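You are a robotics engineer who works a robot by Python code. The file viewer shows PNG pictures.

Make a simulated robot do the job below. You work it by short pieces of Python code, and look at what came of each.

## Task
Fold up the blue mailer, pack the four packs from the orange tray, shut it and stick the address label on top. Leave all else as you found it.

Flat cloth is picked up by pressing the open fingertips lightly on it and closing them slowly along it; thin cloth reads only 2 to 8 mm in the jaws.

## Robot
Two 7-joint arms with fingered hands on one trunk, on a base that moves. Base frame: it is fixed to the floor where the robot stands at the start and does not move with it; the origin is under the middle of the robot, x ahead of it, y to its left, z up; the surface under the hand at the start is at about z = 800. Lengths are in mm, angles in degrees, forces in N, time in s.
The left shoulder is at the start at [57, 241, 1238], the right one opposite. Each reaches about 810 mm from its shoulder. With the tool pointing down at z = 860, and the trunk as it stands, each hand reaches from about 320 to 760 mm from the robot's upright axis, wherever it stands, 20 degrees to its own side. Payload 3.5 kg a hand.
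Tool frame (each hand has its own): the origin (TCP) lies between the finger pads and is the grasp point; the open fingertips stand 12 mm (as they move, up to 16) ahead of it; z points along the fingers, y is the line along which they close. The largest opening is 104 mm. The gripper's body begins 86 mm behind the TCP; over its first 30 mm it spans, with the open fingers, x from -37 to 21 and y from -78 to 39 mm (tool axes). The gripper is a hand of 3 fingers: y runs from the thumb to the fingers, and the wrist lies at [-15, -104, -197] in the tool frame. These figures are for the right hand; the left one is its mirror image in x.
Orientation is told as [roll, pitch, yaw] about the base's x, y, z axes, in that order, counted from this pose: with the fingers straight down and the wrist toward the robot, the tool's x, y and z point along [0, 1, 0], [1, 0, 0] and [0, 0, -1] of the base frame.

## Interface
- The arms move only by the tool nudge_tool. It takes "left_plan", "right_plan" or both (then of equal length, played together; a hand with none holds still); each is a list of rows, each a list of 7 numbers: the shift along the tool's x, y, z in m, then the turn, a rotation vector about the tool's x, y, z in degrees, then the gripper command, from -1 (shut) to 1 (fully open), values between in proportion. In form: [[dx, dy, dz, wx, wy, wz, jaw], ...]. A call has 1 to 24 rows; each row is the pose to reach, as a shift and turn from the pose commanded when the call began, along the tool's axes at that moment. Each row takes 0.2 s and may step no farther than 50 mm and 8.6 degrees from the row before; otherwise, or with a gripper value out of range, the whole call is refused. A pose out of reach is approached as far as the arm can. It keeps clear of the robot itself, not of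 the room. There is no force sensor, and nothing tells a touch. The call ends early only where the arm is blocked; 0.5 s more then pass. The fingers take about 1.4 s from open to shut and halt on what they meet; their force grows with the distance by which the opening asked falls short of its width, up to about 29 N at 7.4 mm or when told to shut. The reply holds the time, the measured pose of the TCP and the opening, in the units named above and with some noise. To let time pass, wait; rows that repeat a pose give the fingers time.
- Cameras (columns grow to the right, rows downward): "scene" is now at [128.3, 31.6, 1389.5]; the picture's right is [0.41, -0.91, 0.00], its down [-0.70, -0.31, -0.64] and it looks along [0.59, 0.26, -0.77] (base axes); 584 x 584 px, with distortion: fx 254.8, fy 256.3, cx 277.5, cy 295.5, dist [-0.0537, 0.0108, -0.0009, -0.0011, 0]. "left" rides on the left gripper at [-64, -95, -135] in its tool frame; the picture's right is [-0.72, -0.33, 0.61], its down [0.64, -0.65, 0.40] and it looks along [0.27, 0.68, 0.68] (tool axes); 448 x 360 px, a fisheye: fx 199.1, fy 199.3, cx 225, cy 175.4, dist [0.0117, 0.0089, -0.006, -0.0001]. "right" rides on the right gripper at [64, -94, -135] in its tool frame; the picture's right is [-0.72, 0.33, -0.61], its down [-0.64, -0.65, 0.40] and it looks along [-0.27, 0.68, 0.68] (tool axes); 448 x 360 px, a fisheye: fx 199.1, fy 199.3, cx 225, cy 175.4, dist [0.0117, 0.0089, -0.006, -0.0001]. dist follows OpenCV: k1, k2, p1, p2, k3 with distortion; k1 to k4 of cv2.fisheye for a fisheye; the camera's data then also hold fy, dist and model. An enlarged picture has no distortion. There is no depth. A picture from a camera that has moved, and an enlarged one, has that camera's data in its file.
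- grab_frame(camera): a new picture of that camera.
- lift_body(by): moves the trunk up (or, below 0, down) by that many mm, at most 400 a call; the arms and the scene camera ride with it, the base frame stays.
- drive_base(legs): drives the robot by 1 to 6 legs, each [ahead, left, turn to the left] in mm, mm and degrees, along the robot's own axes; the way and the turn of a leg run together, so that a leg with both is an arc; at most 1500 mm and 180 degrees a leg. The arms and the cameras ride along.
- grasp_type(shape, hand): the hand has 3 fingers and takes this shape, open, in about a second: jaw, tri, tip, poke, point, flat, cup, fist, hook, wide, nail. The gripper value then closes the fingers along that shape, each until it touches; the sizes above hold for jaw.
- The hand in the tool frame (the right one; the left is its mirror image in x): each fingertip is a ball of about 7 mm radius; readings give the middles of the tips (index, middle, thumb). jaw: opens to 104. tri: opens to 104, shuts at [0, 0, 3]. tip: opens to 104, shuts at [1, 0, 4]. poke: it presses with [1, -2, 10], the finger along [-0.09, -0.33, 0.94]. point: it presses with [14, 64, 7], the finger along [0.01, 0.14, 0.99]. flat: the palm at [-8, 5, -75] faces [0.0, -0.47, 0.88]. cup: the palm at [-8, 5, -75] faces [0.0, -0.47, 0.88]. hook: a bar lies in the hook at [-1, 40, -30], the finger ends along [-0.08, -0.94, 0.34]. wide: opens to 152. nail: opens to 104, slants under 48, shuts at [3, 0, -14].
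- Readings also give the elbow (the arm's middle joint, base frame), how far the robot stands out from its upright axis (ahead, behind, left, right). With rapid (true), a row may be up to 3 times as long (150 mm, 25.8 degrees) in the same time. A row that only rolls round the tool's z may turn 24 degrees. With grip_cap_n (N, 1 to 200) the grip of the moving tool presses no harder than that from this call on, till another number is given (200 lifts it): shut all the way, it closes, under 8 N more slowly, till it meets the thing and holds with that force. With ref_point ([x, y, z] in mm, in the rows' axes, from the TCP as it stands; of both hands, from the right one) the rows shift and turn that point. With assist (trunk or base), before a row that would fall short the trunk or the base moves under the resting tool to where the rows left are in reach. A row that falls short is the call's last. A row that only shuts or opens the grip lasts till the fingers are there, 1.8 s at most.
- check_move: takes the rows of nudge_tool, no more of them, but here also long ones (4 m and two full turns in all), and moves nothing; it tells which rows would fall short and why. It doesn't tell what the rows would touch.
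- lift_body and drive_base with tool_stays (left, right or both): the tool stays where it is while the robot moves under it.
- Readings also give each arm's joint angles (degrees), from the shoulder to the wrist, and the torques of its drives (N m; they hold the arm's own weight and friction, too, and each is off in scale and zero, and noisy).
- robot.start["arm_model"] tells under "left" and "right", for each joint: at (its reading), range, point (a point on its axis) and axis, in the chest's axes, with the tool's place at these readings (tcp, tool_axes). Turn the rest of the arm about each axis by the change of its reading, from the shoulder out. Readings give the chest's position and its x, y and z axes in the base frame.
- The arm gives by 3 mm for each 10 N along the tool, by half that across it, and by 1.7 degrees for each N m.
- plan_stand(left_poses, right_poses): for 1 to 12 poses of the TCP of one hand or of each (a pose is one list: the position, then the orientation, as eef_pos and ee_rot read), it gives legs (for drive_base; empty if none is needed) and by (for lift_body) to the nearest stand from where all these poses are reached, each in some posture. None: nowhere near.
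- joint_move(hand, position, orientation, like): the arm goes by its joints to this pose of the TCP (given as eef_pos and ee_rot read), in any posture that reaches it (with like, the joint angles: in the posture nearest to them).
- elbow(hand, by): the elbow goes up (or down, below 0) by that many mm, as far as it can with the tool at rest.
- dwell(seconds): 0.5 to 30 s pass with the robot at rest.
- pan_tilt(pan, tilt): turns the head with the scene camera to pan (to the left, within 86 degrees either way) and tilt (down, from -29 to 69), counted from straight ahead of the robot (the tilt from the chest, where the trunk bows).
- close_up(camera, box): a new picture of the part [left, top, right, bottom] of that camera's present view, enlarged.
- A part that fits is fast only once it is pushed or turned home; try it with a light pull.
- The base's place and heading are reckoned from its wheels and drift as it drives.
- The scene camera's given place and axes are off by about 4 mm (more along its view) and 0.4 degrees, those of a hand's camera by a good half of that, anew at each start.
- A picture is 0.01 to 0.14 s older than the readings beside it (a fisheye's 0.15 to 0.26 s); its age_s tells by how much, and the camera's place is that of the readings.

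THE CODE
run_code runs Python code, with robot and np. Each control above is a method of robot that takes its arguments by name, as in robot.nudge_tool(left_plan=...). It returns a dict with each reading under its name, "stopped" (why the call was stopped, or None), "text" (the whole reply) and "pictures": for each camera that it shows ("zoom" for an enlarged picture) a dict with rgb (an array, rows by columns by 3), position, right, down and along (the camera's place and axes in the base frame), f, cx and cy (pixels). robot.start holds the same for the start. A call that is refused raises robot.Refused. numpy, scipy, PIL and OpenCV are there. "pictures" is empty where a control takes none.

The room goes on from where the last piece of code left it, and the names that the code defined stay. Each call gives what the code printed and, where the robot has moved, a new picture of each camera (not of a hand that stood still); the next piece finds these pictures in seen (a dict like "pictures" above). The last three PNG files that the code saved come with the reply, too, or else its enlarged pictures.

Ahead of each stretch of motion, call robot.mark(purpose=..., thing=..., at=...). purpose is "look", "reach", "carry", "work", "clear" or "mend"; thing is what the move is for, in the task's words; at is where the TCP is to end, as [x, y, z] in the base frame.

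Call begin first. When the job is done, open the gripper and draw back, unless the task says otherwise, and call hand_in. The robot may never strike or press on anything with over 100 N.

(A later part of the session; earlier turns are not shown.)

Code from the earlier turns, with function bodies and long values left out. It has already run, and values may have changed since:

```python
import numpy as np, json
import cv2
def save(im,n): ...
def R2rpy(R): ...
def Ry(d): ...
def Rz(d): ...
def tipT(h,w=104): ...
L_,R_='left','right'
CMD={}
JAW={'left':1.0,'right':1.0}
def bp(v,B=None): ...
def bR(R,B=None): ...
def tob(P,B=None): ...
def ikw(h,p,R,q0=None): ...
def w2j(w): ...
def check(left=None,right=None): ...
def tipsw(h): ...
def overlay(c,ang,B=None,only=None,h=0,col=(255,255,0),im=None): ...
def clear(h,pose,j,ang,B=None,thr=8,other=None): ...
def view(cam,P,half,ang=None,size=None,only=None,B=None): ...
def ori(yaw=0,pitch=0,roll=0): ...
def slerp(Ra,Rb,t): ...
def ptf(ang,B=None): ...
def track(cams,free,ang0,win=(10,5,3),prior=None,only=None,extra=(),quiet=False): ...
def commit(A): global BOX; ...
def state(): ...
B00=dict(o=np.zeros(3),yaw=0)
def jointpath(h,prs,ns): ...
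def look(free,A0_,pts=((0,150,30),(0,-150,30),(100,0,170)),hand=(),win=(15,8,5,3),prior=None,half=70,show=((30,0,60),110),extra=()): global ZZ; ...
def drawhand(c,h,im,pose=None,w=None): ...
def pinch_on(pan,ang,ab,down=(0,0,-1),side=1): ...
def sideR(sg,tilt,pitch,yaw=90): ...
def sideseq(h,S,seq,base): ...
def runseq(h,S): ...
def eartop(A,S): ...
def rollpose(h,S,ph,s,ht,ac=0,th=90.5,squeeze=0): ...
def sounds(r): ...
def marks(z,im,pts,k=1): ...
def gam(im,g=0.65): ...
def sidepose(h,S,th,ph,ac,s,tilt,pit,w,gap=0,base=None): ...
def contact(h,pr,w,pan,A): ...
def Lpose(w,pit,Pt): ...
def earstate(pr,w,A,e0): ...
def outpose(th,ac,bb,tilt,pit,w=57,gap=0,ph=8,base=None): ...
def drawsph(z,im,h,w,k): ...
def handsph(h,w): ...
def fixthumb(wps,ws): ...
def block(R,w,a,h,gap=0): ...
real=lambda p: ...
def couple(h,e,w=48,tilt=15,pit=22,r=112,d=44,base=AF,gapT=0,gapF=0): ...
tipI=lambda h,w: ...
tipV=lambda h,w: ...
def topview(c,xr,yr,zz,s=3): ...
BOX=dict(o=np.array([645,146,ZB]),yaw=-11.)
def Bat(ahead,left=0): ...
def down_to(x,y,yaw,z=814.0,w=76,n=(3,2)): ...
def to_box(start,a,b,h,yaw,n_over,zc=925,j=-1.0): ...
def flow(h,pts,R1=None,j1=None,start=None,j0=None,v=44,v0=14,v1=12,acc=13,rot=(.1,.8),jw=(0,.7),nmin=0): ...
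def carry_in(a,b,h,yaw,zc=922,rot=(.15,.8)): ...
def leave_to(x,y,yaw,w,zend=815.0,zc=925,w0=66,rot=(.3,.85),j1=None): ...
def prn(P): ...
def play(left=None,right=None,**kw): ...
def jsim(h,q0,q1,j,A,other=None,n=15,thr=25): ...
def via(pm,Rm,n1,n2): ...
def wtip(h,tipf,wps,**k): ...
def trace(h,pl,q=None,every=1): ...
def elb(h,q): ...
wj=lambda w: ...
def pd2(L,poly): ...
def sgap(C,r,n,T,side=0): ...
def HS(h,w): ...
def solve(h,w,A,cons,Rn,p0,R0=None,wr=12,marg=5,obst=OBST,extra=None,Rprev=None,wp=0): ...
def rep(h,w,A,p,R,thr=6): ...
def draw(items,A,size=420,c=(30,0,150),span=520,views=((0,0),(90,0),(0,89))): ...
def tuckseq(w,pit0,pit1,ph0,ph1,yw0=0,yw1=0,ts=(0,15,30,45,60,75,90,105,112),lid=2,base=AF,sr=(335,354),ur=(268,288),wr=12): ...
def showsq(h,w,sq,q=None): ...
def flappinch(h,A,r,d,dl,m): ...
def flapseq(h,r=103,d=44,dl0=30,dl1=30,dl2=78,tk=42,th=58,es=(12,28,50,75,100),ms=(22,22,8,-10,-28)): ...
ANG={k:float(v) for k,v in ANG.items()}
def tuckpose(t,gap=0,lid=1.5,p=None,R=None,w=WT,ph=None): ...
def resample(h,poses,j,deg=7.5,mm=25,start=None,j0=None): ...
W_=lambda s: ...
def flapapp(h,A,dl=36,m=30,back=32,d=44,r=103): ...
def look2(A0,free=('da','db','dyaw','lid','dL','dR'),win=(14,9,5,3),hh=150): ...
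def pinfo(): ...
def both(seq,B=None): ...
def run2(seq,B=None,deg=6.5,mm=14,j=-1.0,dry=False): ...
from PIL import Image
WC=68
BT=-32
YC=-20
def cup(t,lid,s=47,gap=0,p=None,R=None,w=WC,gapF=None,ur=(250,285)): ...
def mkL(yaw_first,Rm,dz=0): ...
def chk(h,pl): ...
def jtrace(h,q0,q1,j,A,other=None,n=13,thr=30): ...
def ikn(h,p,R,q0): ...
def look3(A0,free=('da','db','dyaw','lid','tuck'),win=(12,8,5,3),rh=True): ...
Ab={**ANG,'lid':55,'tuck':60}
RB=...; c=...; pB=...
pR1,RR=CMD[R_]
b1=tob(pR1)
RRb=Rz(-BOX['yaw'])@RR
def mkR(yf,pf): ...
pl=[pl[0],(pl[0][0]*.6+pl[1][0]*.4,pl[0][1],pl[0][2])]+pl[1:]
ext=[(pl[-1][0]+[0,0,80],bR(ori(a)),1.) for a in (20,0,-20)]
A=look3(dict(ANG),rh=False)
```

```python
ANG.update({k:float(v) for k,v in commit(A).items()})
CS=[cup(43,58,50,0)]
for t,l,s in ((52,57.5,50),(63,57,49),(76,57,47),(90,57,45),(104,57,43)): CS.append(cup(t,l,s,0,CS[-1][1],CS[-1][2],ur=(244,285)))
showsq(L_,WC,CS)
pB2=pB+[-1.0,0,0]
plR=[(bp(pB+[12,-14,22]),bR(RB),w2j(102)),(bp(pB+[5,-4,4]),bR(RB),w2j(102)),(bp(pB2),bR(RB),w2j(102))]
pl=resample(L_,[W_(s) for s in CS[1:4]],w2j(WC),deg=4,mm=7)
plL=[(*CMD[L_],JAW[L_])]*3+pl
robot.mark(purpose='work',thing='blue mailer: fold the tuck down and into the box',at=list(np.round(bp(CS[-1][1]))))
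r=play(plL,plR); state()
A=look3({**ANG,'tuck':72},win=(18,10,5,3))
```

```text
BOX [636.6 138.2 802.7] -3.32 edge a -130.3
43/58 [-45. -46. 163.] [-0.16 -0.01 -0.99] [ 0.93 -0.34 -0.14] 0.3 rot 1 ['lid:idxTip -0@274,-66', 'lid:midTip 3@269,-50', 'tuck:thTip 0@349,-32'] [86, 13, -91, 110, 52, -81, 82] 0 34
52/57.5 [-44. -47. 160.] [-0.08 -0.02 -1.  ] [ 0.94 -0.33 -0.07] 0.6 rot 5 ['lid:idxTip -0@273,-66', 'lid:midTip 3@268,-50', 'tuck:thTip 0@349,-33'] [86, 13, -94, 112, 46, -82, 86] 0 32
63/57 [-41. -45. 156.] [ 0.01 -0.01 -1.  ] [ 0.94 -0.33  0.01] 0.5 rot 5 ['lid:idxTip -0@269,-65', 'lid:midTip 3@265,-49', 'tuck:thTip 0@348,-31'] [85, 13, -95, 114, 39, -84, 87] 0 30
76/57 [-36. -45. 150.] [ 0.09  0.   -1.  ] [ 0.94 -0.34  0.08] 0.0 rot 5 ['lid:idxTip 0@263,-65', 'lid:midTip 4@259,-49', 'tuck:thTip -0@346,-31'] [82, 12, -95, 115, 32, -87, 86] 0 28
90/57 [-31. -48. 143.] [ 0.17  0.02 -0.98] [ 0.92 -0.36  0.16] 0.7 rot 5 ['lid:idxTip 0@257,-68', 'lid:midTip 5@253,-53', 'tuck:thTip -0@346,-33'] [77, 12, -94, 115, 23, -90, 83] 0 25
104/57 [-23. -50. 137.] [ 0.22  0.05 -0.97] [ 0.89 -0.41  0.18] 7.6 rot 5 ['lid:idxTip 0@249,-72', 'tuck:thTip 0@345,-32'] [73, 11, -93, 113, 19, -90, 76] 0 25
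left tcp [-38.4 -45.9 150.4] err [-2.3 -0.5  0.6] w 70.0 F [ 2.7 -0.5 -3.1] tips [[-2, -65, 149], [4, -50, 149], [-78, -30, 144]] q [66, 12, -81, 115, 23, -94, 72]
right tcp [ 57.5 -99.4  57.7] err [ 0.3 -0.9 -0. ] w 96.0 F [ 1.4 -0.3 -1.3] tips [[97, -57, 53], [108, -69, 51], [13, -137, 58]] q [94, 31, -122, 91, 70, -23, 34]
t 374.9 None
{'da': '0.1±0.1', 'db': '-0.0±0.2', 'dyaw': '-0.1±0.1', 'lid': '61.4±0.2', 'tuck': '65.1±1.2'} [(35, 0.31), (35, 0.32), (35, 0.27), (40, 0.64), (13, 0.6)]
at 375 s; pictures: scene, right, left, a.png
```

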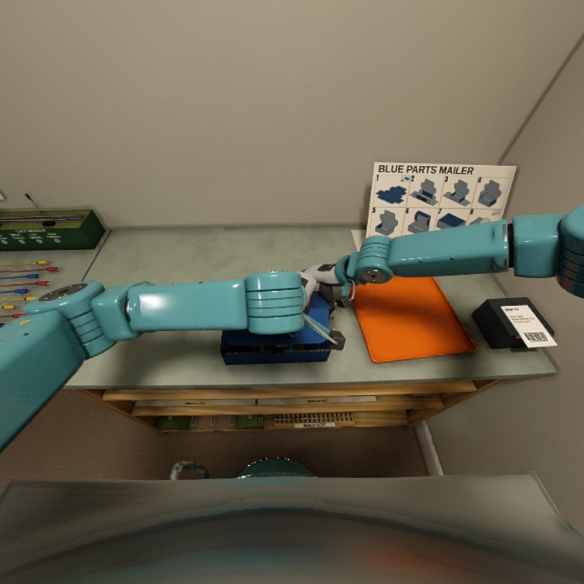

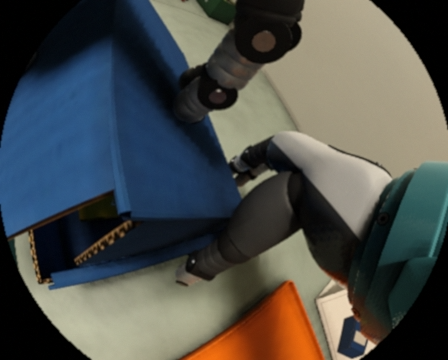

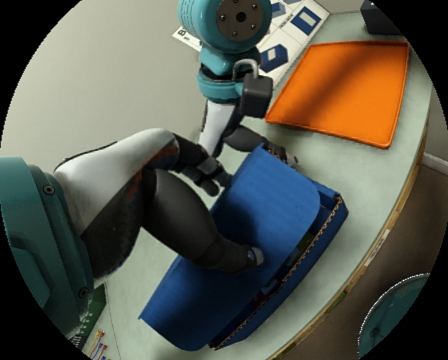

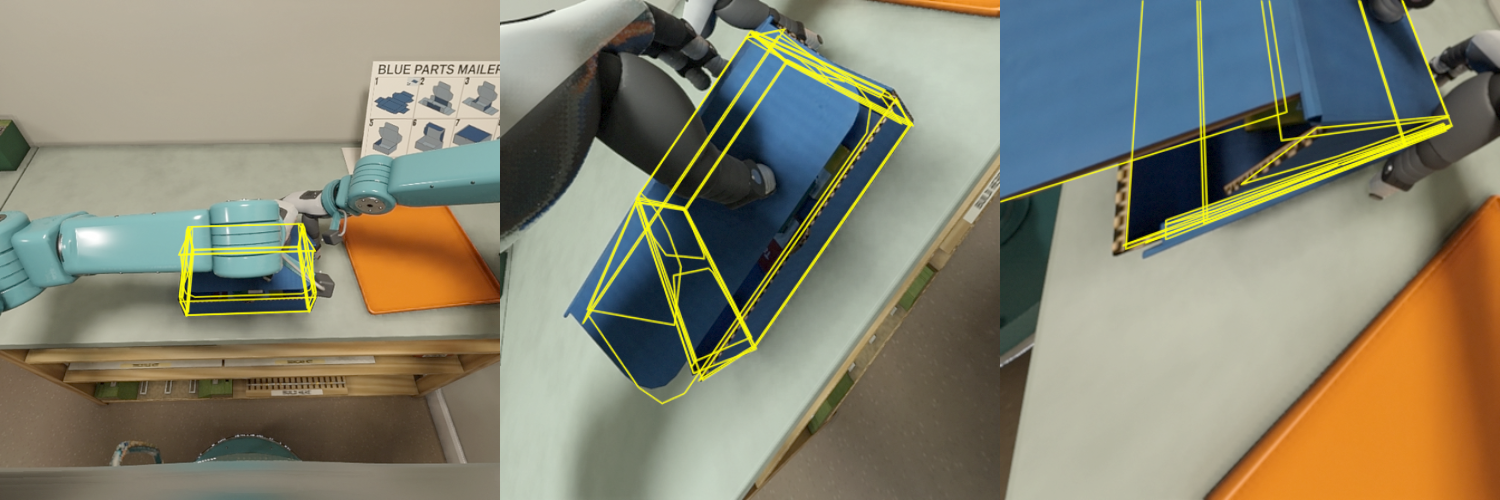

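```python
zl=view('left',bp([-60,0,110]),110)[0]; zr=view('right',bp([-50,-90,120]),85)[0]
for t0,l0 in ((72,58),(78,57),(70,60)):
    A=track([zl,zr],('lid','tuck'),{**ANG,'lid':l0,'tuck':t0},win=(6,4,3),only=('lid','tuck','dR'))
save(gam(np.hstack([cv2.resize(overlay(z,A),(800,800)) for z in (zl,zr)])),'a.png')
T=ptf({**ANG,'lid':A['lid'],'tuck':A['tuck']}); print([(n,sgap(tipsw(L_),np.array([7,7,7.5]),n,T)[0].round(1)) for n in ('lid','tuck')])
```

```text
{'lid': '58.4±0.2', 'tuck': '72.0±0.3'} [(30, 0.98), (16, 0.48)]
{'lid': '58.4±0.2', 'tuck': '72.0±0.2'} [(30, 1.04), (15, 0.43)]
{'lid': '61.3±0.2', 'tuck': '65.1±1.1'} [(26, 0.56), (12, 0.52)]
[('lid', array([ 7. , 10.2, 31.6])), ('tuck', array([31.1, 37.1,  0.5]))]
at 375 s; pictures: a.png
```

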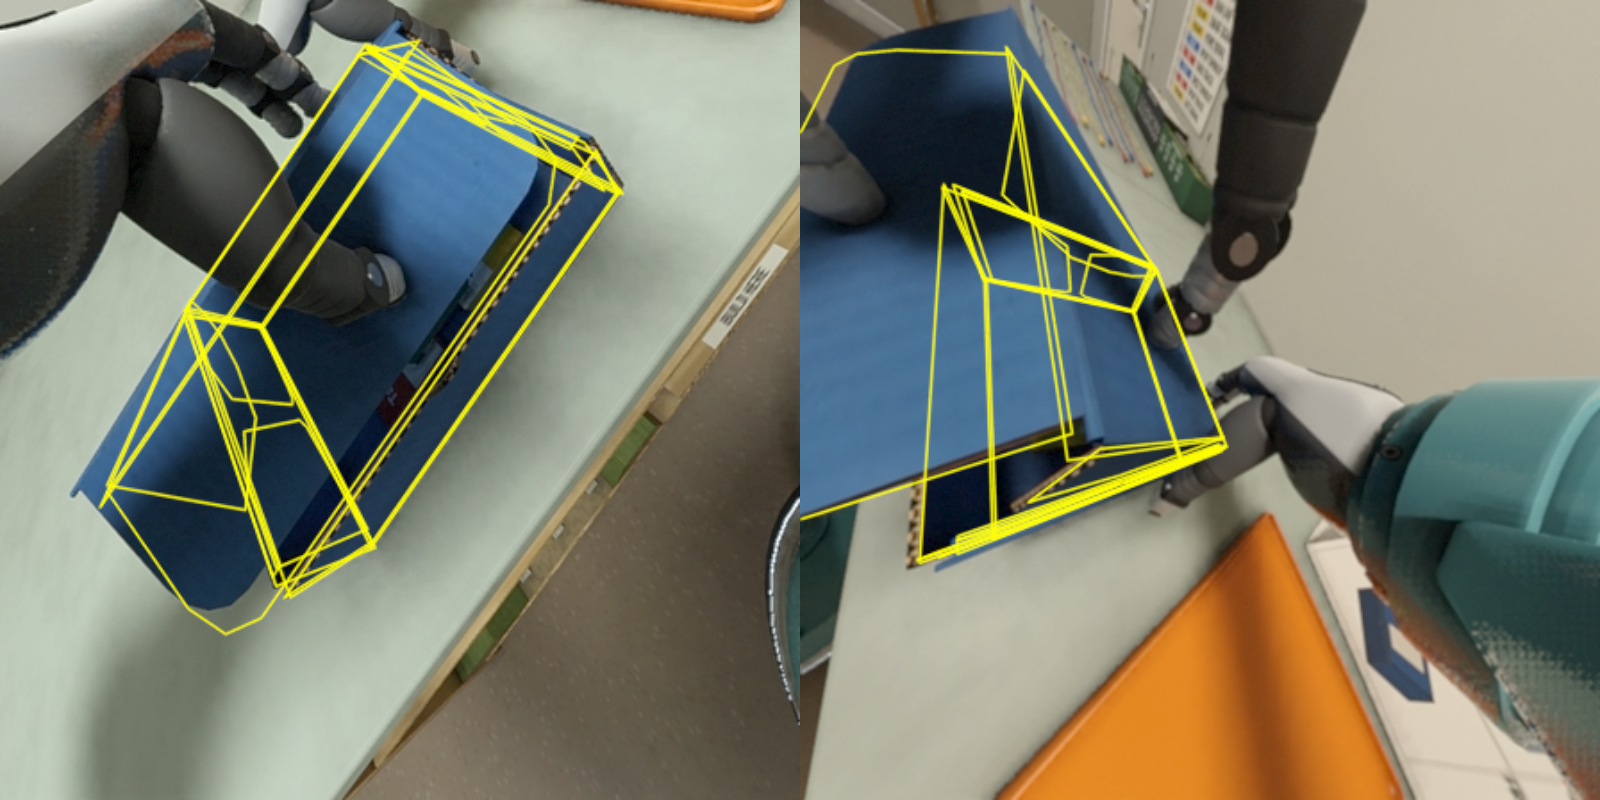

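```python
def cup(t,lid,s=47,gap=0,p=None,R=None,w=WC,gapF=None,ur=(240,285),pit=None):
    A={**ANG,'lid':lid,'tuck':t}
    Rn=Ry(-(lid-56))@Ry(-(-14+(t-40)*.45 if pit is None else pit))@ori(YC)
    p,R,c=solve(L_,w,A,[('T','tuck',-1,(300+s-1,300+s+1),(BT-1,BT+1),gap),('F','lid',-1,ur,(-90,0),gap if gapF is None else gapF)],Rn,np.array([-40,-45,170.]) if p is None else p,R,wr=25,marg=6,obst=('lid','tuck','front'))
    return (f'{t}/{lid}',p,R,A,c)
C2=[CS[3]]
for t,l,s in ((90,57.5,45),(103,58.5,43),(104,64,41),(104,70,38),(103,75,34),(101,79,29)): C2.append(cup(t,l,s,0,C2[-1][1],C2[-1][2]))
showsq(L_,WC,C2)
print(chk(L_,resample(L_,[W_(s) for s in C2[1:]],w2j(WC),deg=4,mm=7)))
r=play(left=resample(L_,[W_(s) for s in C2[1:4]],w2j(WC),deg=4,mm=7)); state()
def look4(A0,free=('lid','tuck','da'),win=(6,4,3)):
    global zl,zr
    zl=view('left',bp([-60,0,100]),110)[0]; zr=view('right',bp([-50,-90,105]),85)[0]
    A=track([zl,zr],free,A0,win=win)
    save(gam(np.vstack([np.hstack([cv2.resize(overlay(z,A),(600,600)) for z in (zl,zr)]),np.hstack([cv2.resize(z['rgb'],(600,600)) for z in (zl,zr)])])),'a.png'); return A
A=look4({**ANG,'lid':64,'tuck':98})
```

```text
76/57 [-36. -45. 150.] [ 0.09  0.   -1.  ] [ 0.94 -0.34  0.08] 0.0 rot 0 ['lid:idxTip 0@263,-65', 'lid:midTip 4@259,-49', 'tuck:thTip -0@346,-31'] [77, 13, -92, 115, 30, -89, 83] 0 26
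90/57.5 [-31. -48. 142.] [ 0.16  0.   -0.99] [ 0.93 -0.35  0.15] 0.1 rot 4 ['lid:idxTip 0@256,-67', 'lid:midTip 4@252,-51', 'tuck:thTip -0@346,-33'] [75, 12, -93, 115, 23, -90, 82] 0 25
103/58.5 [-24. -49. 135.] [ 0.21  0.04 -0.98] [ 0.9  -0.39  0.18] 3.6 rot 4 ['lid:idxTip 0@248,-70', 'lid:midTip 5@244,-55', 'tuck:thTip 0@345,-33'] [71, 12, -92, 113, 17, -90, 77] 0 25
104/64 [-28. -50. 124.] [ 0.29  0.05 -0.96] [ 0.88 -0.4   0.25] 6.4 rot 5 ['lid:idxTip 0@246,-72', 'lid:midTip 6@242,-56', 'tuck:thTip 0@343,-33'] [61, 11, -87, 114, 4, -93, 68] 0 22
104/70 [-32. -50. 113.] [ 0.36  0.07 -0.93] [ 0.86 -0.41  0.3 ] 10.6 rot 4 ['lid:idxTip 0@245,-73', 'lid:midTip 6@241,-57', 'tuck:thTip 0@341,-33'] [43, 9, -76, 113, -13, -91, 52] 0 24
103/75 [-35. -51. 105.] [ 0.4   0.09 -0.91] [ 0.84 -0.43  0.33] 16.8 rot 3 ['lid:idxTip 0@245,-74', 'tuck:thTip 0@337,-33'] [28, 4, -66, 112, -25, -84, 38] 0 27
101/79 [-37. -50.  99.] [ 0.41  0.11 -0.91] [ 0.84 -0.44  0.32] 25.5 rot 2 ['lid:idxTip 0@244,-73', 'tuck:thTip 0@332,-31'] [22, 1, -62, 111, -30, -81, 31] 0 24
ok
left tcp [-29.8 -48.8 126. ] err [-1.4  1.   1.8] w 67.8 F [ 3.6 -0.2 -2.7] tips [[6, -71, 132], [12, -56, 133], [-67, -31, 113]] q [66, 11, -91, 114, 8, -92, 73]
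right tcp [ 58.  -99.4  58. ] err [ 0.8 -0.9  0.3] w 96.0 F [-0.8 -0.5 -1.2] tips [[98, -58, 54], [109, -69, 51], [13, -137, 58]] q [94, 31, -122, 91, 70, -23, 34]
t 376.4 None
{'lid': '65.1±0.2', 'tuck': '94.4±0.4', 'da': '5.3±0.2'} [(67, 0.49), (29, 1.32)]
at 376 s; pictures: scene, left, a.png
```

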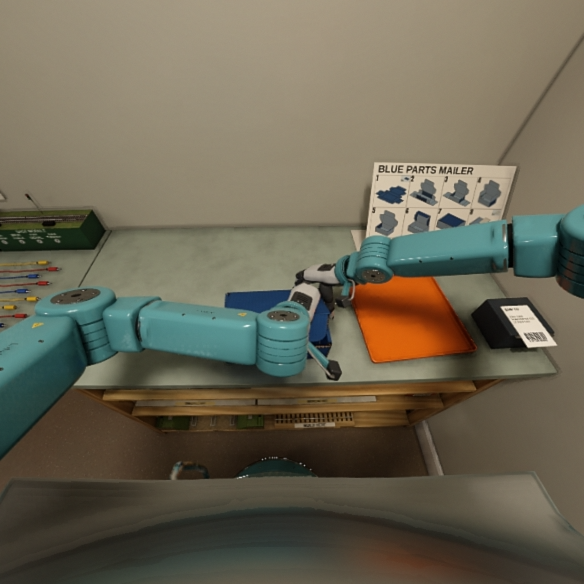

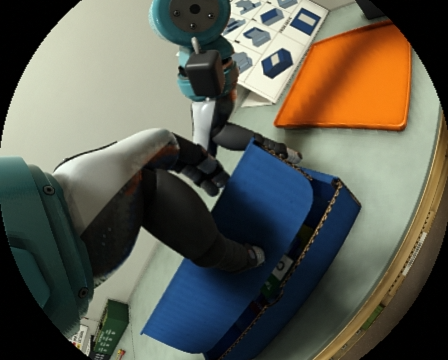

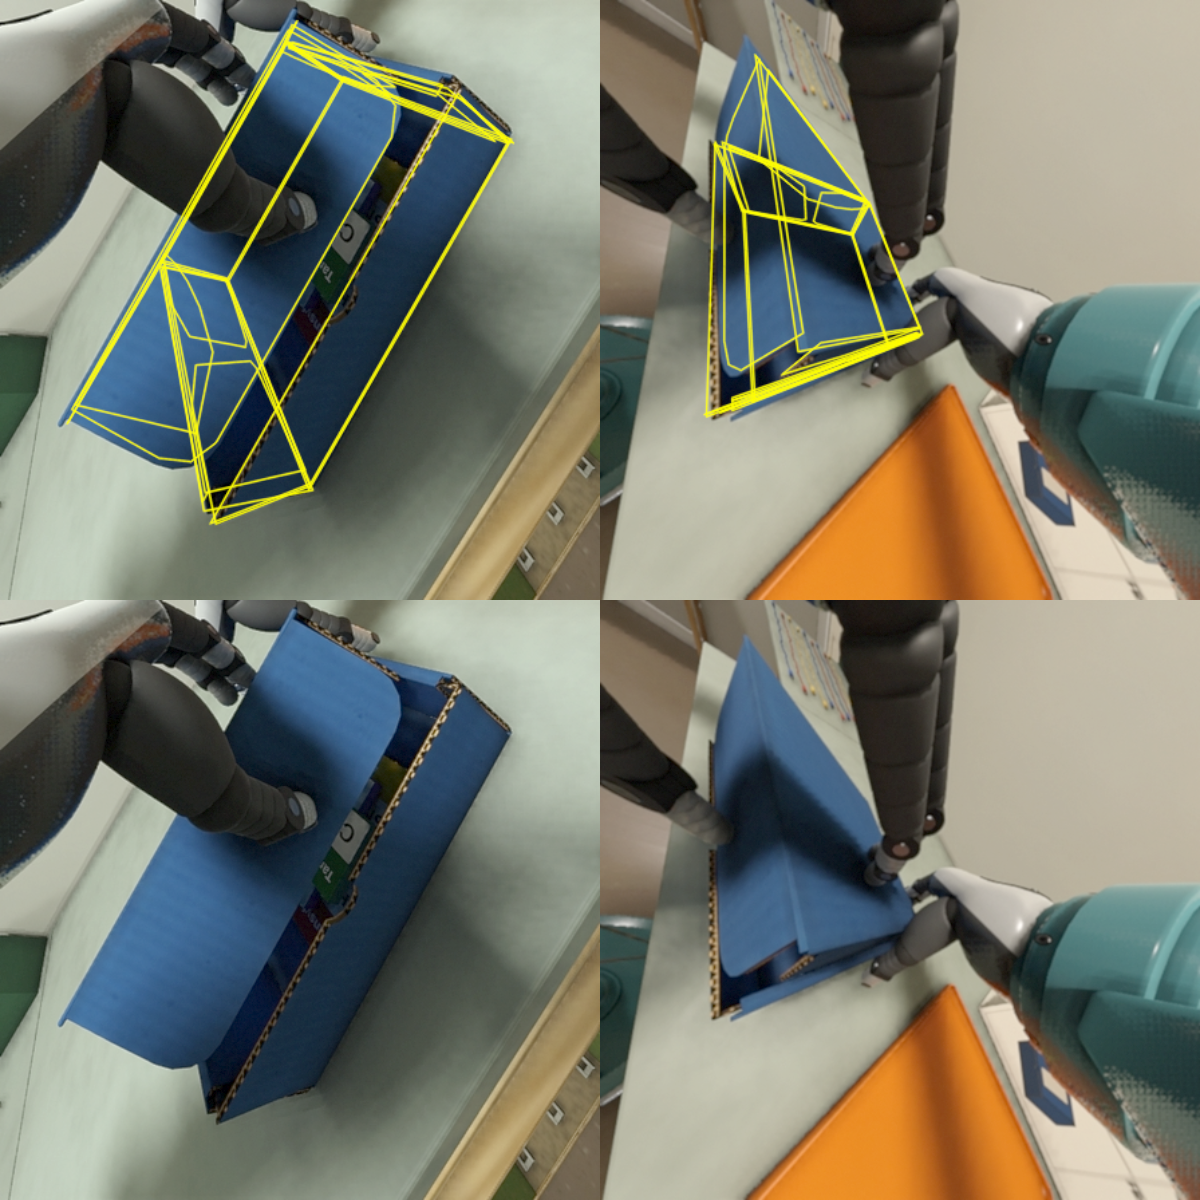

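```python
commit({'da':4.0})
r=play(left=resample(L_,[W_(s) for s in C2[4:6]],w2j(WC),deg=4,mm=7)); state()
A=look4({**ANG,'lid':75,'tuck':97},free=('lid','tuck','da','dyaw'))
```

```text
BOX [640.6 138.  802.7] -3.32 edge a -134.3
left tcp [-36.7 -51.9 106.7] err [-1.7 -0.7  1.6] w 69.8 F [ 4.  -0.6 -4.7] tips [[-4, -74, 114], [3, -59, 119], [-72, -33, 90]] q [64, 10, -97, 112, -2, -93, 74]
right tcp [  55.4 -100.7   59.5] err [ 2.2 -2.2  1.8] w 100.0 F [-2.3 -0.1 -3.8] tips [[88, -65, 54], [106, -71, 53], [11, -140, 59]] q [94, 31, -122, 91, 69, -23, 34]
t 377.5 None
{'lid': '81.1±2.1', 'tuck': '95.1±1.6', 'da': '2.5±0.2', 'dyaw': '-0.9±0.1'} [(48, 0.5), (15, 0.24)]
at 379 s; pictures: scene, left, a.png
```

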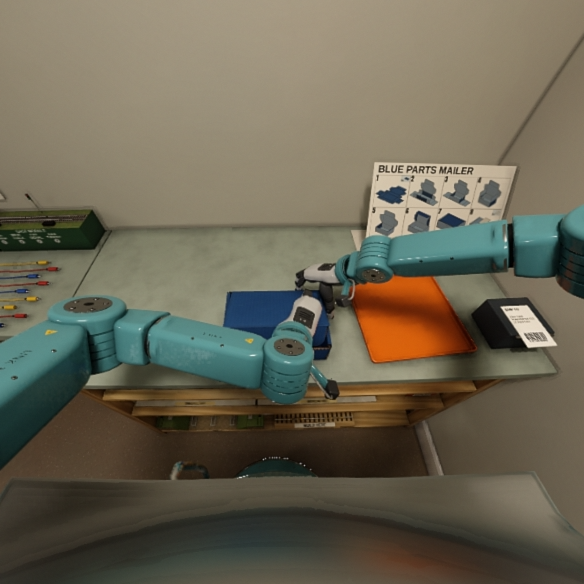

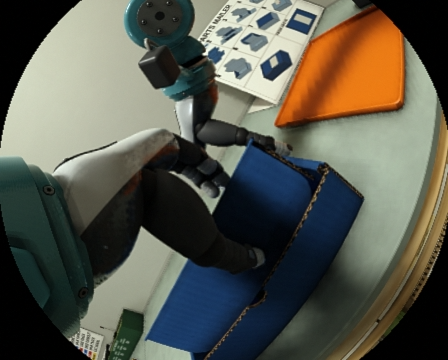

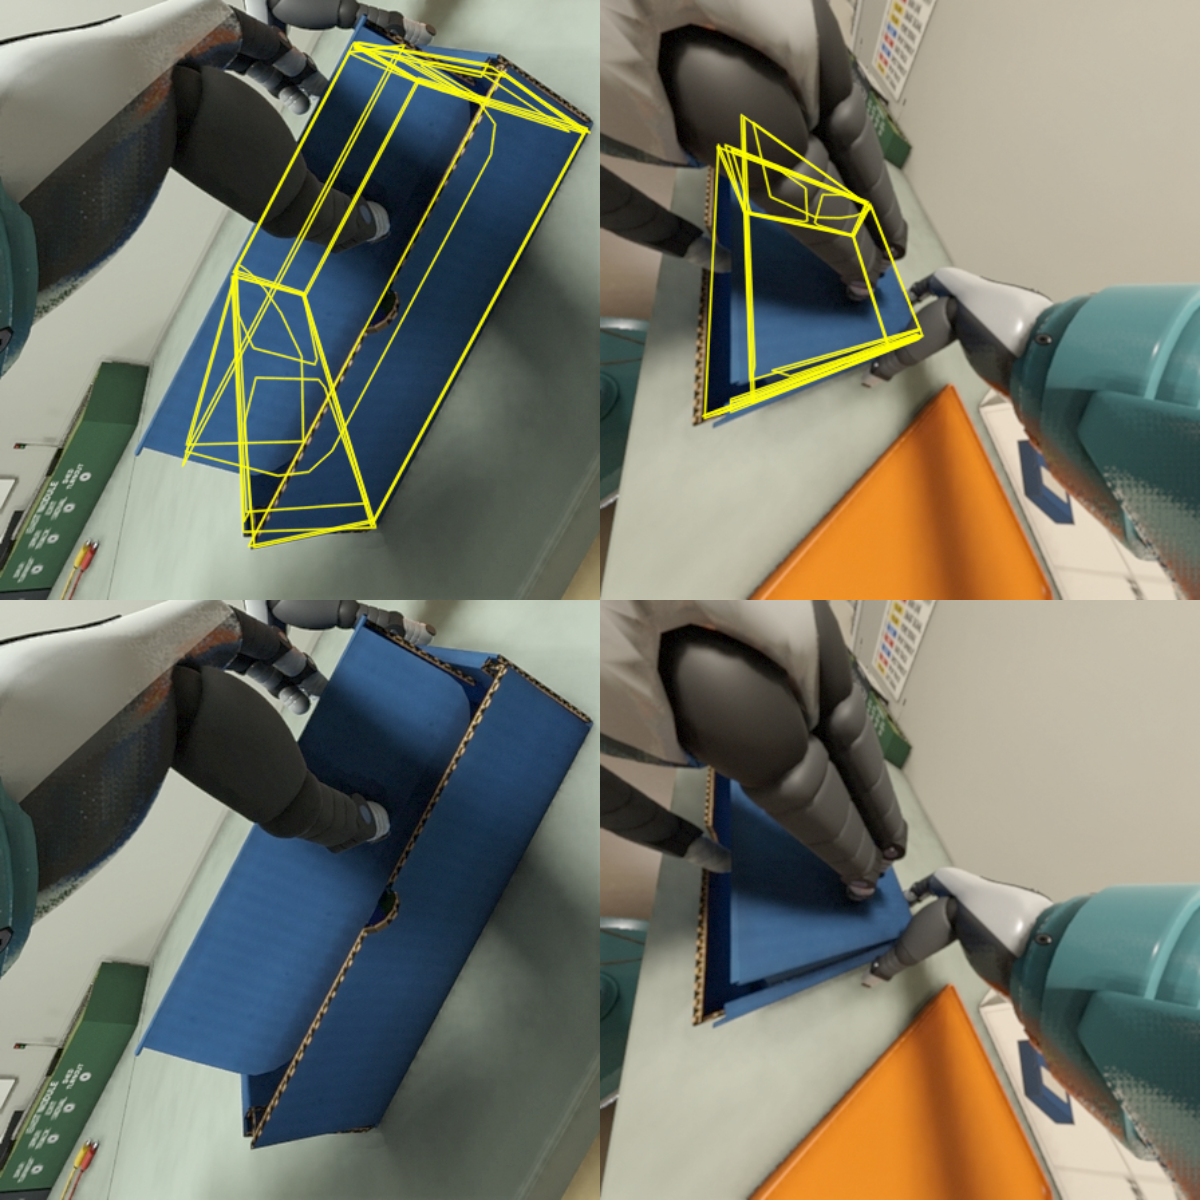

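```python
A=track([zl,zr],('lid','tuck'),{**ANG,'lid':74,'tuck':98,'da':2.5,'dyaw':-.9},win=(3,2))
commit({'da':2.5,'dyaw':-.9}); ANG.update(lid=75,tuck=97)
Rc=Rz(-BOX['yaw'])@CMD[L_][1]; print(R2rpy(Rc).round(1),tob(CMD[L_][0]).round(1))
def lidpt(lid,r,b,pen=0):
    M,t=ptf({**ANG,'lid':lid},B00)['lid']; return M@np.array([151.5+r,b,-2.7-7+pen])+t
iT=lambda R:R@tipI(L_,WC)
print('index now (cmd)',(tob(CMD[L_][0])+iT(Rc)).round(1),lidpt(75,96,-72).round(1))
Re=ori(-18,-10); steps_=[(79,98,-72,0.5,.12),(83,103,-68,1,.34),(87,109,-62,1.5,.56),(91,115,-56,2,.78),(94,120,-52,2.5,1.),(95.3,122,-50,4,1.)]
P3=[]
for lid,r_,b_,pen,k in steps_:
    R=slerp(Rc,Re,k); p=lidpt(lid,r_,b_,pen)-iT(R); P3.append((bp(p),bR(R)))
    print(lid,p.round(),'thumb',(p+R@tipT(L_,WC)).round(),rep(L_,WC,{**ANG,'lid':lid,'tuck':90},p,R,9),clear(L_,P3[-1],w2j(WC),ANG,thr=30,other=(*CMD[R_],JAW[R_]))[-1])
pl=resample(L_,P3,w2j(WC),deg=7,mm=11); check(left=pl)
```

```text
{'lid': '75.9±1.9', 'tuck': '97.1±1.0'} [(46, 0.55), (14, 0.33)]
BOX [643.1 137.8 802.7] -4.22 edge a -136.8
[ 14.9 -19.  -26.2] [-36.7 -51.8 105.1]
index now (cmd) [ -2.6 -74.  113.8] [ -3.9 -72.  114.7]
79 [-44. -50. 102.] thumb [-79. -33.  89.] ['lid:idxTip -0@249,-72', 'lid:midTip 5@245,-57', 'tuck:thTip 3@331,-33', 'front:thTip 9@-166,-33'] hand:palm 9
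83 [-52. -47. 100.] thumb [-89. -32.  92.] ['lid:idxTip -1@254,-68', 'lid:midTip 3@249,-52'] hand:palm 12
87 [-60. -42.  98.] thumb [-99. -28.  94.] ['lid:idxTip -2@260,-62', 'lid:midTip 1@255,-46'] hand:palm 18
91 [-67. -37.  95.] thumb [-107.  -23.   95.] ['lid:idxTip -2@266,-56', 'lid:midTip -1@261,-40'] hand:palm 26
94 [-73. -34.  93.] thumb [-112.  -21.   98.] ['lid:idxTip -3@271,-52', 'lid:midTip -2@266,-36'] tuck:idx 20
95.3 [-75. -32.  88.] thumb [-114.  -19.   94.] ['lid:idxTip -4@274,-50', 'lid:midTip -4@268,-34'] tuck:idx 16
left steps [9.4 6.2] 6
every row is in reach
left fingertips at the last pose, as now bent (base frame): [[599.0, 91.0, 880.0], [605.0, 107.0, 880.0], [524.0, 128.0, 896.0]]
at 379 s; pictures: scene
```

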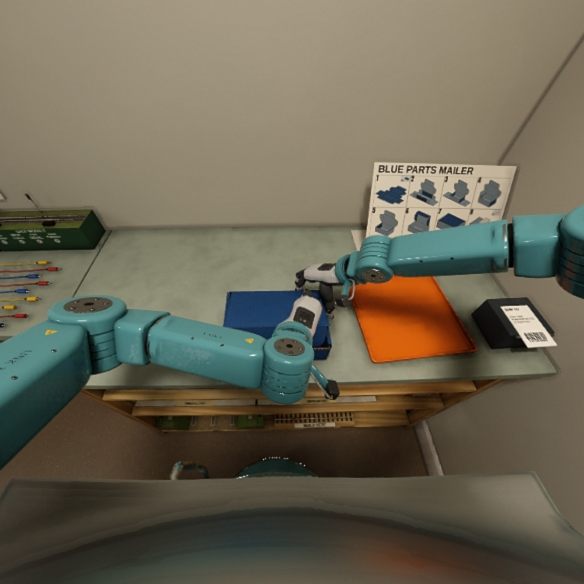

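```python
Re=ori(-20,-8); steps_=[(79,97,-73,0.5,.16),(83,100,-71,1,.4),(87,103,-68,1.5,.62),(91,106,-65,2,.82),(94,108,-63,2.5,1.),(95.3,109,-62,4,1.)]
P3=[]
for lid,r_,b_,pen,k in steps_:
    R=slerp(Rc,Re,k); p=lidpt(lid,r_,b_,pen)-iT(R); P3.append((bp(p),bR(R)))
    print(lid,p.round(),'thumb',(p+R@tipT(L_,WC)).round(),rep(L_,WC,{**ANG,'lid':lid,'tuck':90},p,R,9),[s for s in clear(L_,P3[-1],w2j(WC),ANG,thr=30,other=(*CMD[R_],JAW[R_])) if 'hand' in s])
pl=resample(L_,P3,w2j(WC),deg=6.5,mm=8)
robot.mark(purpose='work',thing='blue mailer: press the lid shut',at=list(np.round(P3[-1][0])))
r=play(left=pl); state()
A=look(('da','db','dyaw','lid'),{**ANG,'lid':95,'tuck':83},pts=((0,100,70),(0,-100,70)),hand=(('left',(-40,0,75),120),('right',(-30,-90,75),90)),show=((0,0,70),170),half=110,win=(10,6,3))
save(gam(np.vstack([np.array(Image.open('a.png')),np.hstack([cv2.resize(z['rgb'],(500,500)) for z in (ZZ[0],ZZ[2],ZZ[3])])])),'a.png')
```

```text
79 [-43. -51. 102.] thumb [-78. -34.  90.] ['lid:idxTip -1@248,-73', 'lid:midTip 5@244,-58', 'tuck:thTip 3@330,-34'] ['hand:palm 8']
83 [-49. -50. 100.] thumb [-86. -34.  92.] ['lid:idxTip -1@251,-71', 'lid:midTip 3@246,-55'] ['hand:palm 10']
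87 [-54. -48.  97.] thumb [-92. -32.  94.] ['lid:idxTip -2@254,-68', 'lid:midTip 1@249,-52'] ['hand:palm 15']
91 [-58. -45.  94.] thumb [-97. -31.  94.] ['lid:idxTip -2@257,-65', 'lid:midTip -1@252,-49'] ['hand:palm 21']
94 [-60. -44.  91.] thumb [-99. -29.  95.] ['lid:idxTip -3@259,-63', 'lid:midTip -2@254,-47'] ['hand:palm 24']
95.3 [-61. -43.  87.] thumb [-100.  -28.   91.] ['lid:idxTip -4@260,-62', 'lid:midTip -4@255,-46'] ['hand:palm 26']
left tcp [-61.3 -41.9  90. ] err [0.1 0.8 2.9] w 68.7 F [-1.2  1.2 -7.2] tips [[-28, -61, 81], [-19, -46, 81], [-101, -27, 93]] q [62, 12, -81, 107, 31, -89, 68]
right tcp [ 51.2 -99.   58.3] err [-1.  -1.3  0.6] w 97.6 F [ 2.4  0.3 -2.7] tips [[90, -56, 55], [102, -68, 51], [7, -137, 58]] q [94, 31, -122, 91, 69, -23, 34]
t 380.8 None
{'da': '-3.1±0.2', 'db': '-0.7±0.3', 'dyaw': '-1.1±0.1', 'lid': '88.8±1.1'} [(20, 0.19), (20, 0.19), (58, 0.97), (14, 0.22)]
at 381 s; pictures: scene, left, a.png
```

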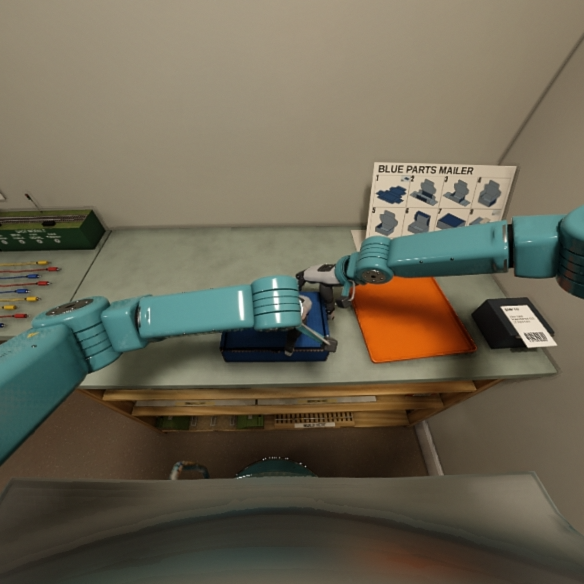

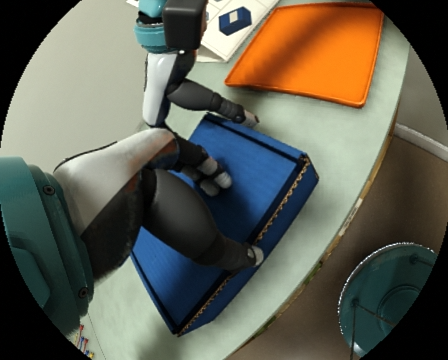

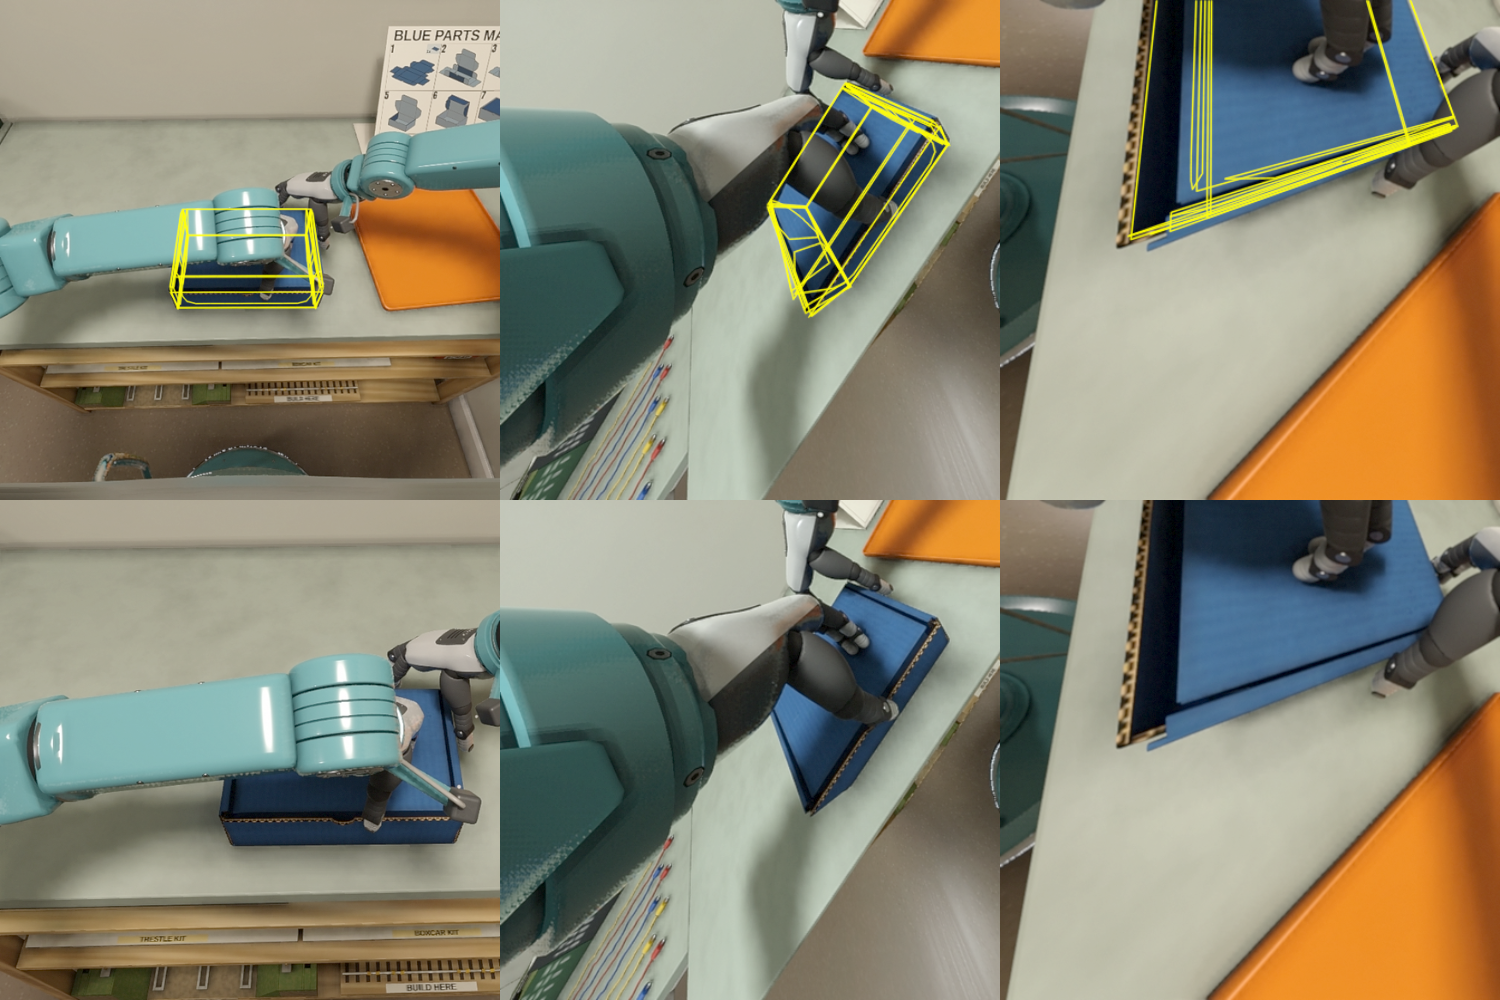

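```python
p0,R0_=CMD[L_]; j=JAW[L_]
pl=[(p0+[0,0,-3],R0_,j),(p0+[0,0,-5],R0_,j),(p0+[0,0,-5],R0_,j)]
r=play(left=pl); state()
z0=view('right',bp([-40,-90,75]),70)[0]
pl=[(p0+[0,0,0],R0_,j),(p0+[0,0,6],R0_,j),(p0+[0,0,16],R0_,j),(p0+[0,0,28],R0_,j)]
robot.mark(purpose='clear',thing='blue mailer lid',at=list(np.round(p0+[0,0,28])))
r=play(left=pl); state()
z1=view('right',bp([-40,-90,75]),70)[0]; z2=view('left',bp([-50,0,75]),100)[0]
save(gam(np.hstack([cv2.resize(z['rgb'],(580,580)) for z in (z0,z1,z2)])),'a.png')
```

```text
left tcp [-59.4 -42.7  89.1] err [ 2.  -0.1  7. ] w 68.8 F [ -3.    1.9 -11.8] tips [[-25, -62, 81], [-18, -47, 81], [-99, -28, 91]] q [61, 12, -81, 107, 30, -88, 68]
right tcp [ 51.  -98.9  58.3] err [-1.2 -1.2  0.6] w 97.5 F [ 1.  -0.3 -1. ] tips [[90, -55, 54], [101, -68, 51], [7, -137, 58]] q [94, 31, -122, 91, 69, -23, 34]
t 381.9 None
left tcp [-62.7 -43.5 113.4] err [-1.3 -0.8 -1.7] w 69.1 F [ 0.2  0.5 -0.2] tips [[-27, -63, 104], [-21, -47, 104], [-103, -29, 117]] q [64, 12, -80, 109, 34, -92, 68]
right tcp [ 51.5 -99.   58.3] err [-0.7 -1.3  0.6] w 97.5 F [ 2.3  0.3 -2.5] tips [[90, -55, 54], [102, -68, 51], [8, -137, 58]] q [94, 31, -122, 91, 69, -23, 34]
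t 383.2 None
at 383 s; pictures: scene, left, a.png
```

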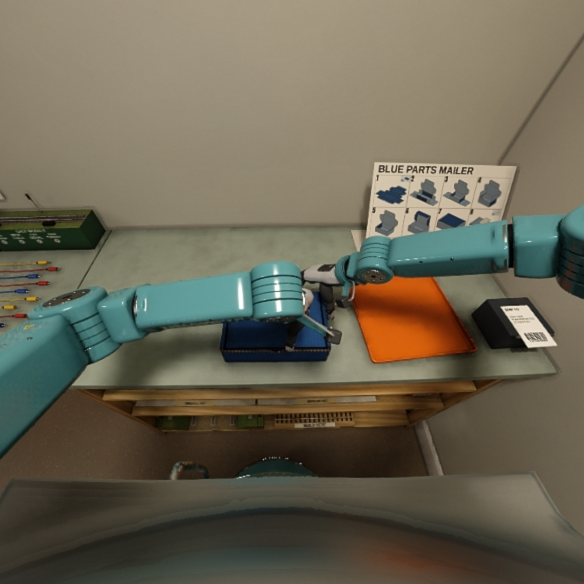

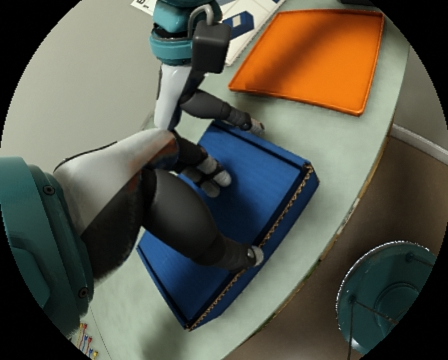

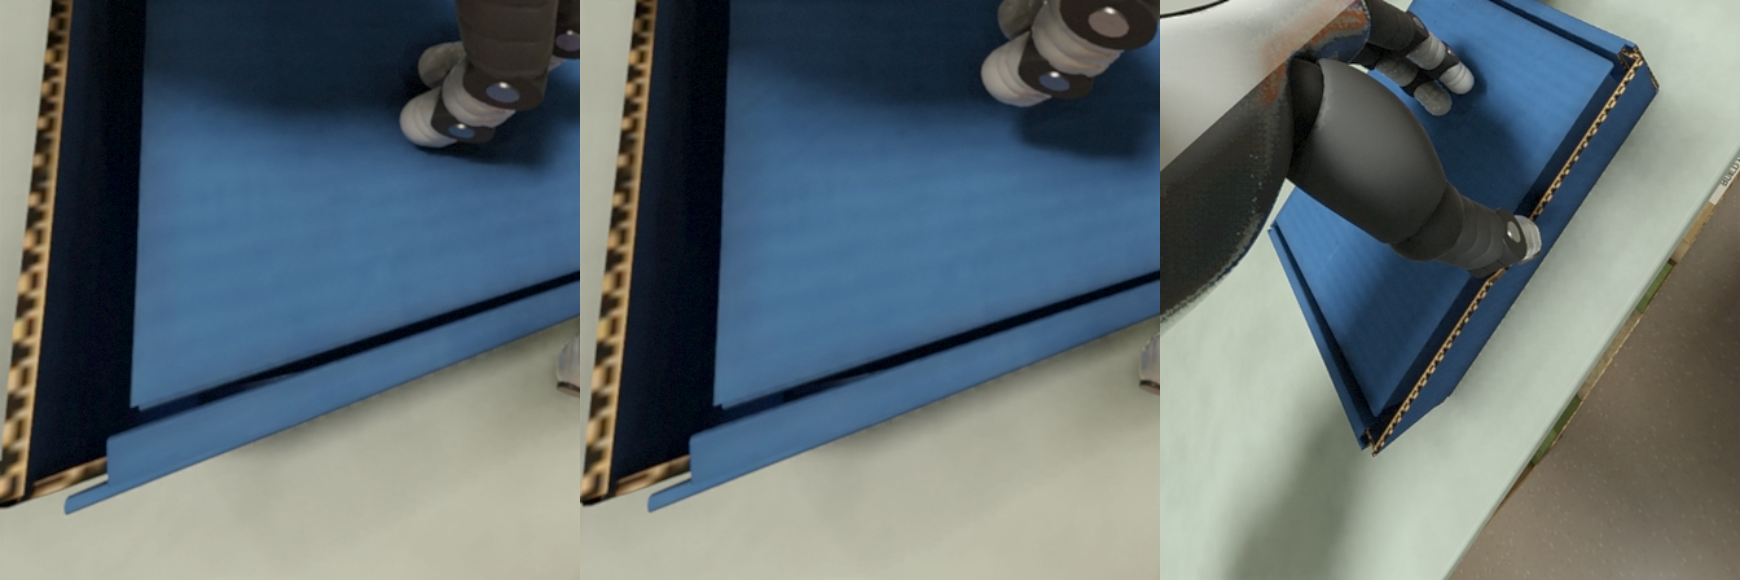

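```python
z1=view('scene',np.array([560,-475,865]),110)[0]
z2=view('scene',np.array([850,-290,880]),130)[0]
z3=view('left',np.array([560,-475,865]),150)[0]
save(np.hstack([cv2.resize(z['rgb'],(580,580)) for z in (z1,z2,z3)]),'a.png')
```

```text
at 383 s; pictures: a.png
```

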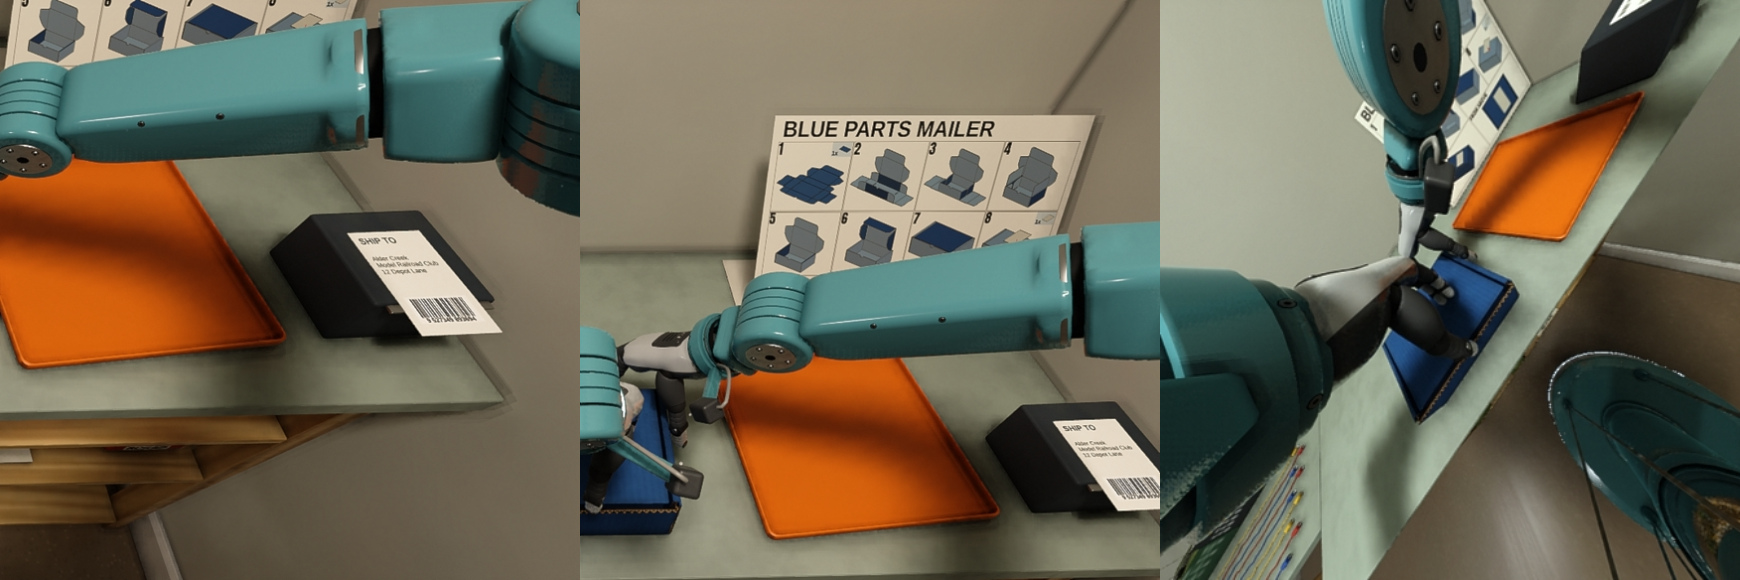

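```python
commit({'da':-3.1,'db':-.7,'dyaw':-1.1}); ANG.update(lid=96,tuck=83)
PK=np.array([514,-472,874.]); 
def reach(dx,dy,h,p,R,seeds):
    best=None; off=Rz(-5.1)@np.array([dx,dy,0.])
    o=[]
    for s in seeds:
        q,e,m=ikw(h,p-off,R,s); 
        if e<1: o.append((q.round().astype(int).tolist(),round(m),(elb(h,q)+off).round().tolist()))
    return o
seeds=[[0,20,-20,100,-20,-60,20],[0,30,0,90,-90,-70,60],[10,20,-60,100,100,70,-100]]
for dx,dy in ((0,0),(-60,-120),(-80,-220),(-120,-200)):
    print('stand',dx,dy)
    for yw in (-4,-16):
        print('  pick',yw,reach(dx,dy,R_,PK,ori(yw,78),seeds))
        print('  lay ',yw,reach(dx,dy,R_,bp([-42,-22,103]),bR(ori(yw+4,73)),seeds))
    print('  L   ',reach(dx,dy,L_,bp([50,-15,85]),bR(ori(-80,0)),[[60,20,-70,100,70,-70,0]]))
```

```text
BOX [640.  137.4 802.7] -5.32 edge a -133.7
stand 0 0
  pick -4 []
  lay  -4 [([11, 13, -69, 91, -105, -73, 107], 36, [248.0, -113.0, 937.0]), ([11, 13, -70, 91, -104, -74, 107], 36, [251.0, -114.0, 938.0]), ([4, 10, -59, 91, 66, 65, -70], 33, [216.0, -94.0, 933.0])]
  pick -16 [([2, 27, 39, 42, -16, 70, 41], 40, [205.0, -221.0, 974.0]), ([-1, 52, -31, 42, 62, 81, 16], 34, [198.0, -294.0, 1035.0])]
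  lay  -16 [([9, 4, -66, 84, -107, -82, 102], 27, [247.0, -65.0, 934.0]), ([10, 4, -67, 84, -107, -82, 102], 27, [248.0, -65.0, 934.0]), ([3, 0, -57, 84, 64, 74, -75], 23, [218.0, -45.0, 933.0])]
  L    [([64, 15, -67, 74, 76, -61, -33], 38, [522.0, 443.0, 1087.0])]
stand -60 -120
  pick -4 [([-1, 22, 26, 58, -14, 63, 38], 45, [129.0, -303.0, 958.0]), ([3, 52, -38, 58, 59, 76, 6], 39, [140.0, -408.0, 1034.0])]
  lay  -4 [([27, -10, -77, 59, -96, -78, 111], 13, [262.0, -110.0, 964.0]), ([27, -10, -77, 59, -96, -79, 111], 13, [262.0, -110.0, 964.0]), ([22, -12, -68, 59, 75, 73, -68], 11, [243.0, -102.0, 959.0])]
  pick -16 [([-1, 10, 35, 68, -19, 54, 33], 33, [129.0, -250.0, 940.0]), ([8, 56, -54, 68, -98, -81, 167], 5, [150.0, -418.0, 1046.0]), ([-1, 49, -33, 68, 68, 72, -10], 43, [124.0, -399.0, 1025.0])]
  lay  -16 [([28, -22, -76, 41, -94, -90, 113], 1, [267.0, -52.0, 989.0]), ([28, -22, -76, 41, -94, -90, 113], 1, [267.0, -52.0, 989.0])]
  L    [([65, 22, -59, 59, 87, -67, -57], 45, [453.0, 363.0, 1101.0])]
stand -80 -220
  pick -4 [([-4, 11, 21, 74, -15, 53, 30], 34, [86.0, -343.0, 941.0]), ([17, 54, -68, 74, -102, -81, 164], 8, [147.0, -513.0, 1044.0]), ([4, 48, -42, 74, 63, 70, -12], 45, [111.0, -492.0, 1019.0])]
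  lay  -4 []
  pick -16 [([-5, 3, 23, 79, -10, 47, 17], 26, [86.0, -301.0, 935.0]), ([8, 48, -52, 79, -100, -78, 150], 22, [125.0, -491.0, 1019.0]), ([0, 42, -35, 79, 69, 69, -27], 46, [99.0, -469.0, 999.0])]
  lay  -16 []
  L    [([67, 26, -54, 46, 92, -74, -73], 41, [424.0, 287.0, 1114.0])]
stand -120 -200
  pick -4 [([4, 14, 20, 64, -16, 54, 31], 37, [91.0, -338.0, 944.0]), ([26, 52, -73, 64, -100, -79, 170], 2, [139.0, -482.0, 1042.0]), ([12, 46, -44, 64, 61, 68, -6], 47, [105.0, -462.0, 1015.0])]
  lay  -4 []
  pick -16 [([4, 4, 26, 70, -16, 48, 21], 27, [92.0, -290.0, 934.0]), ([17, 47, -57, 70, -98, -76, 155], 17, [119.0, -465.0, 1020.0]), ([8, 41, -38, 70, 69, 67, -22], 48, [94.0, -444.0, 998.0])]
  lay  -16 []
  L    []
at 383 s; pictures: none, as the robot has not moved
```

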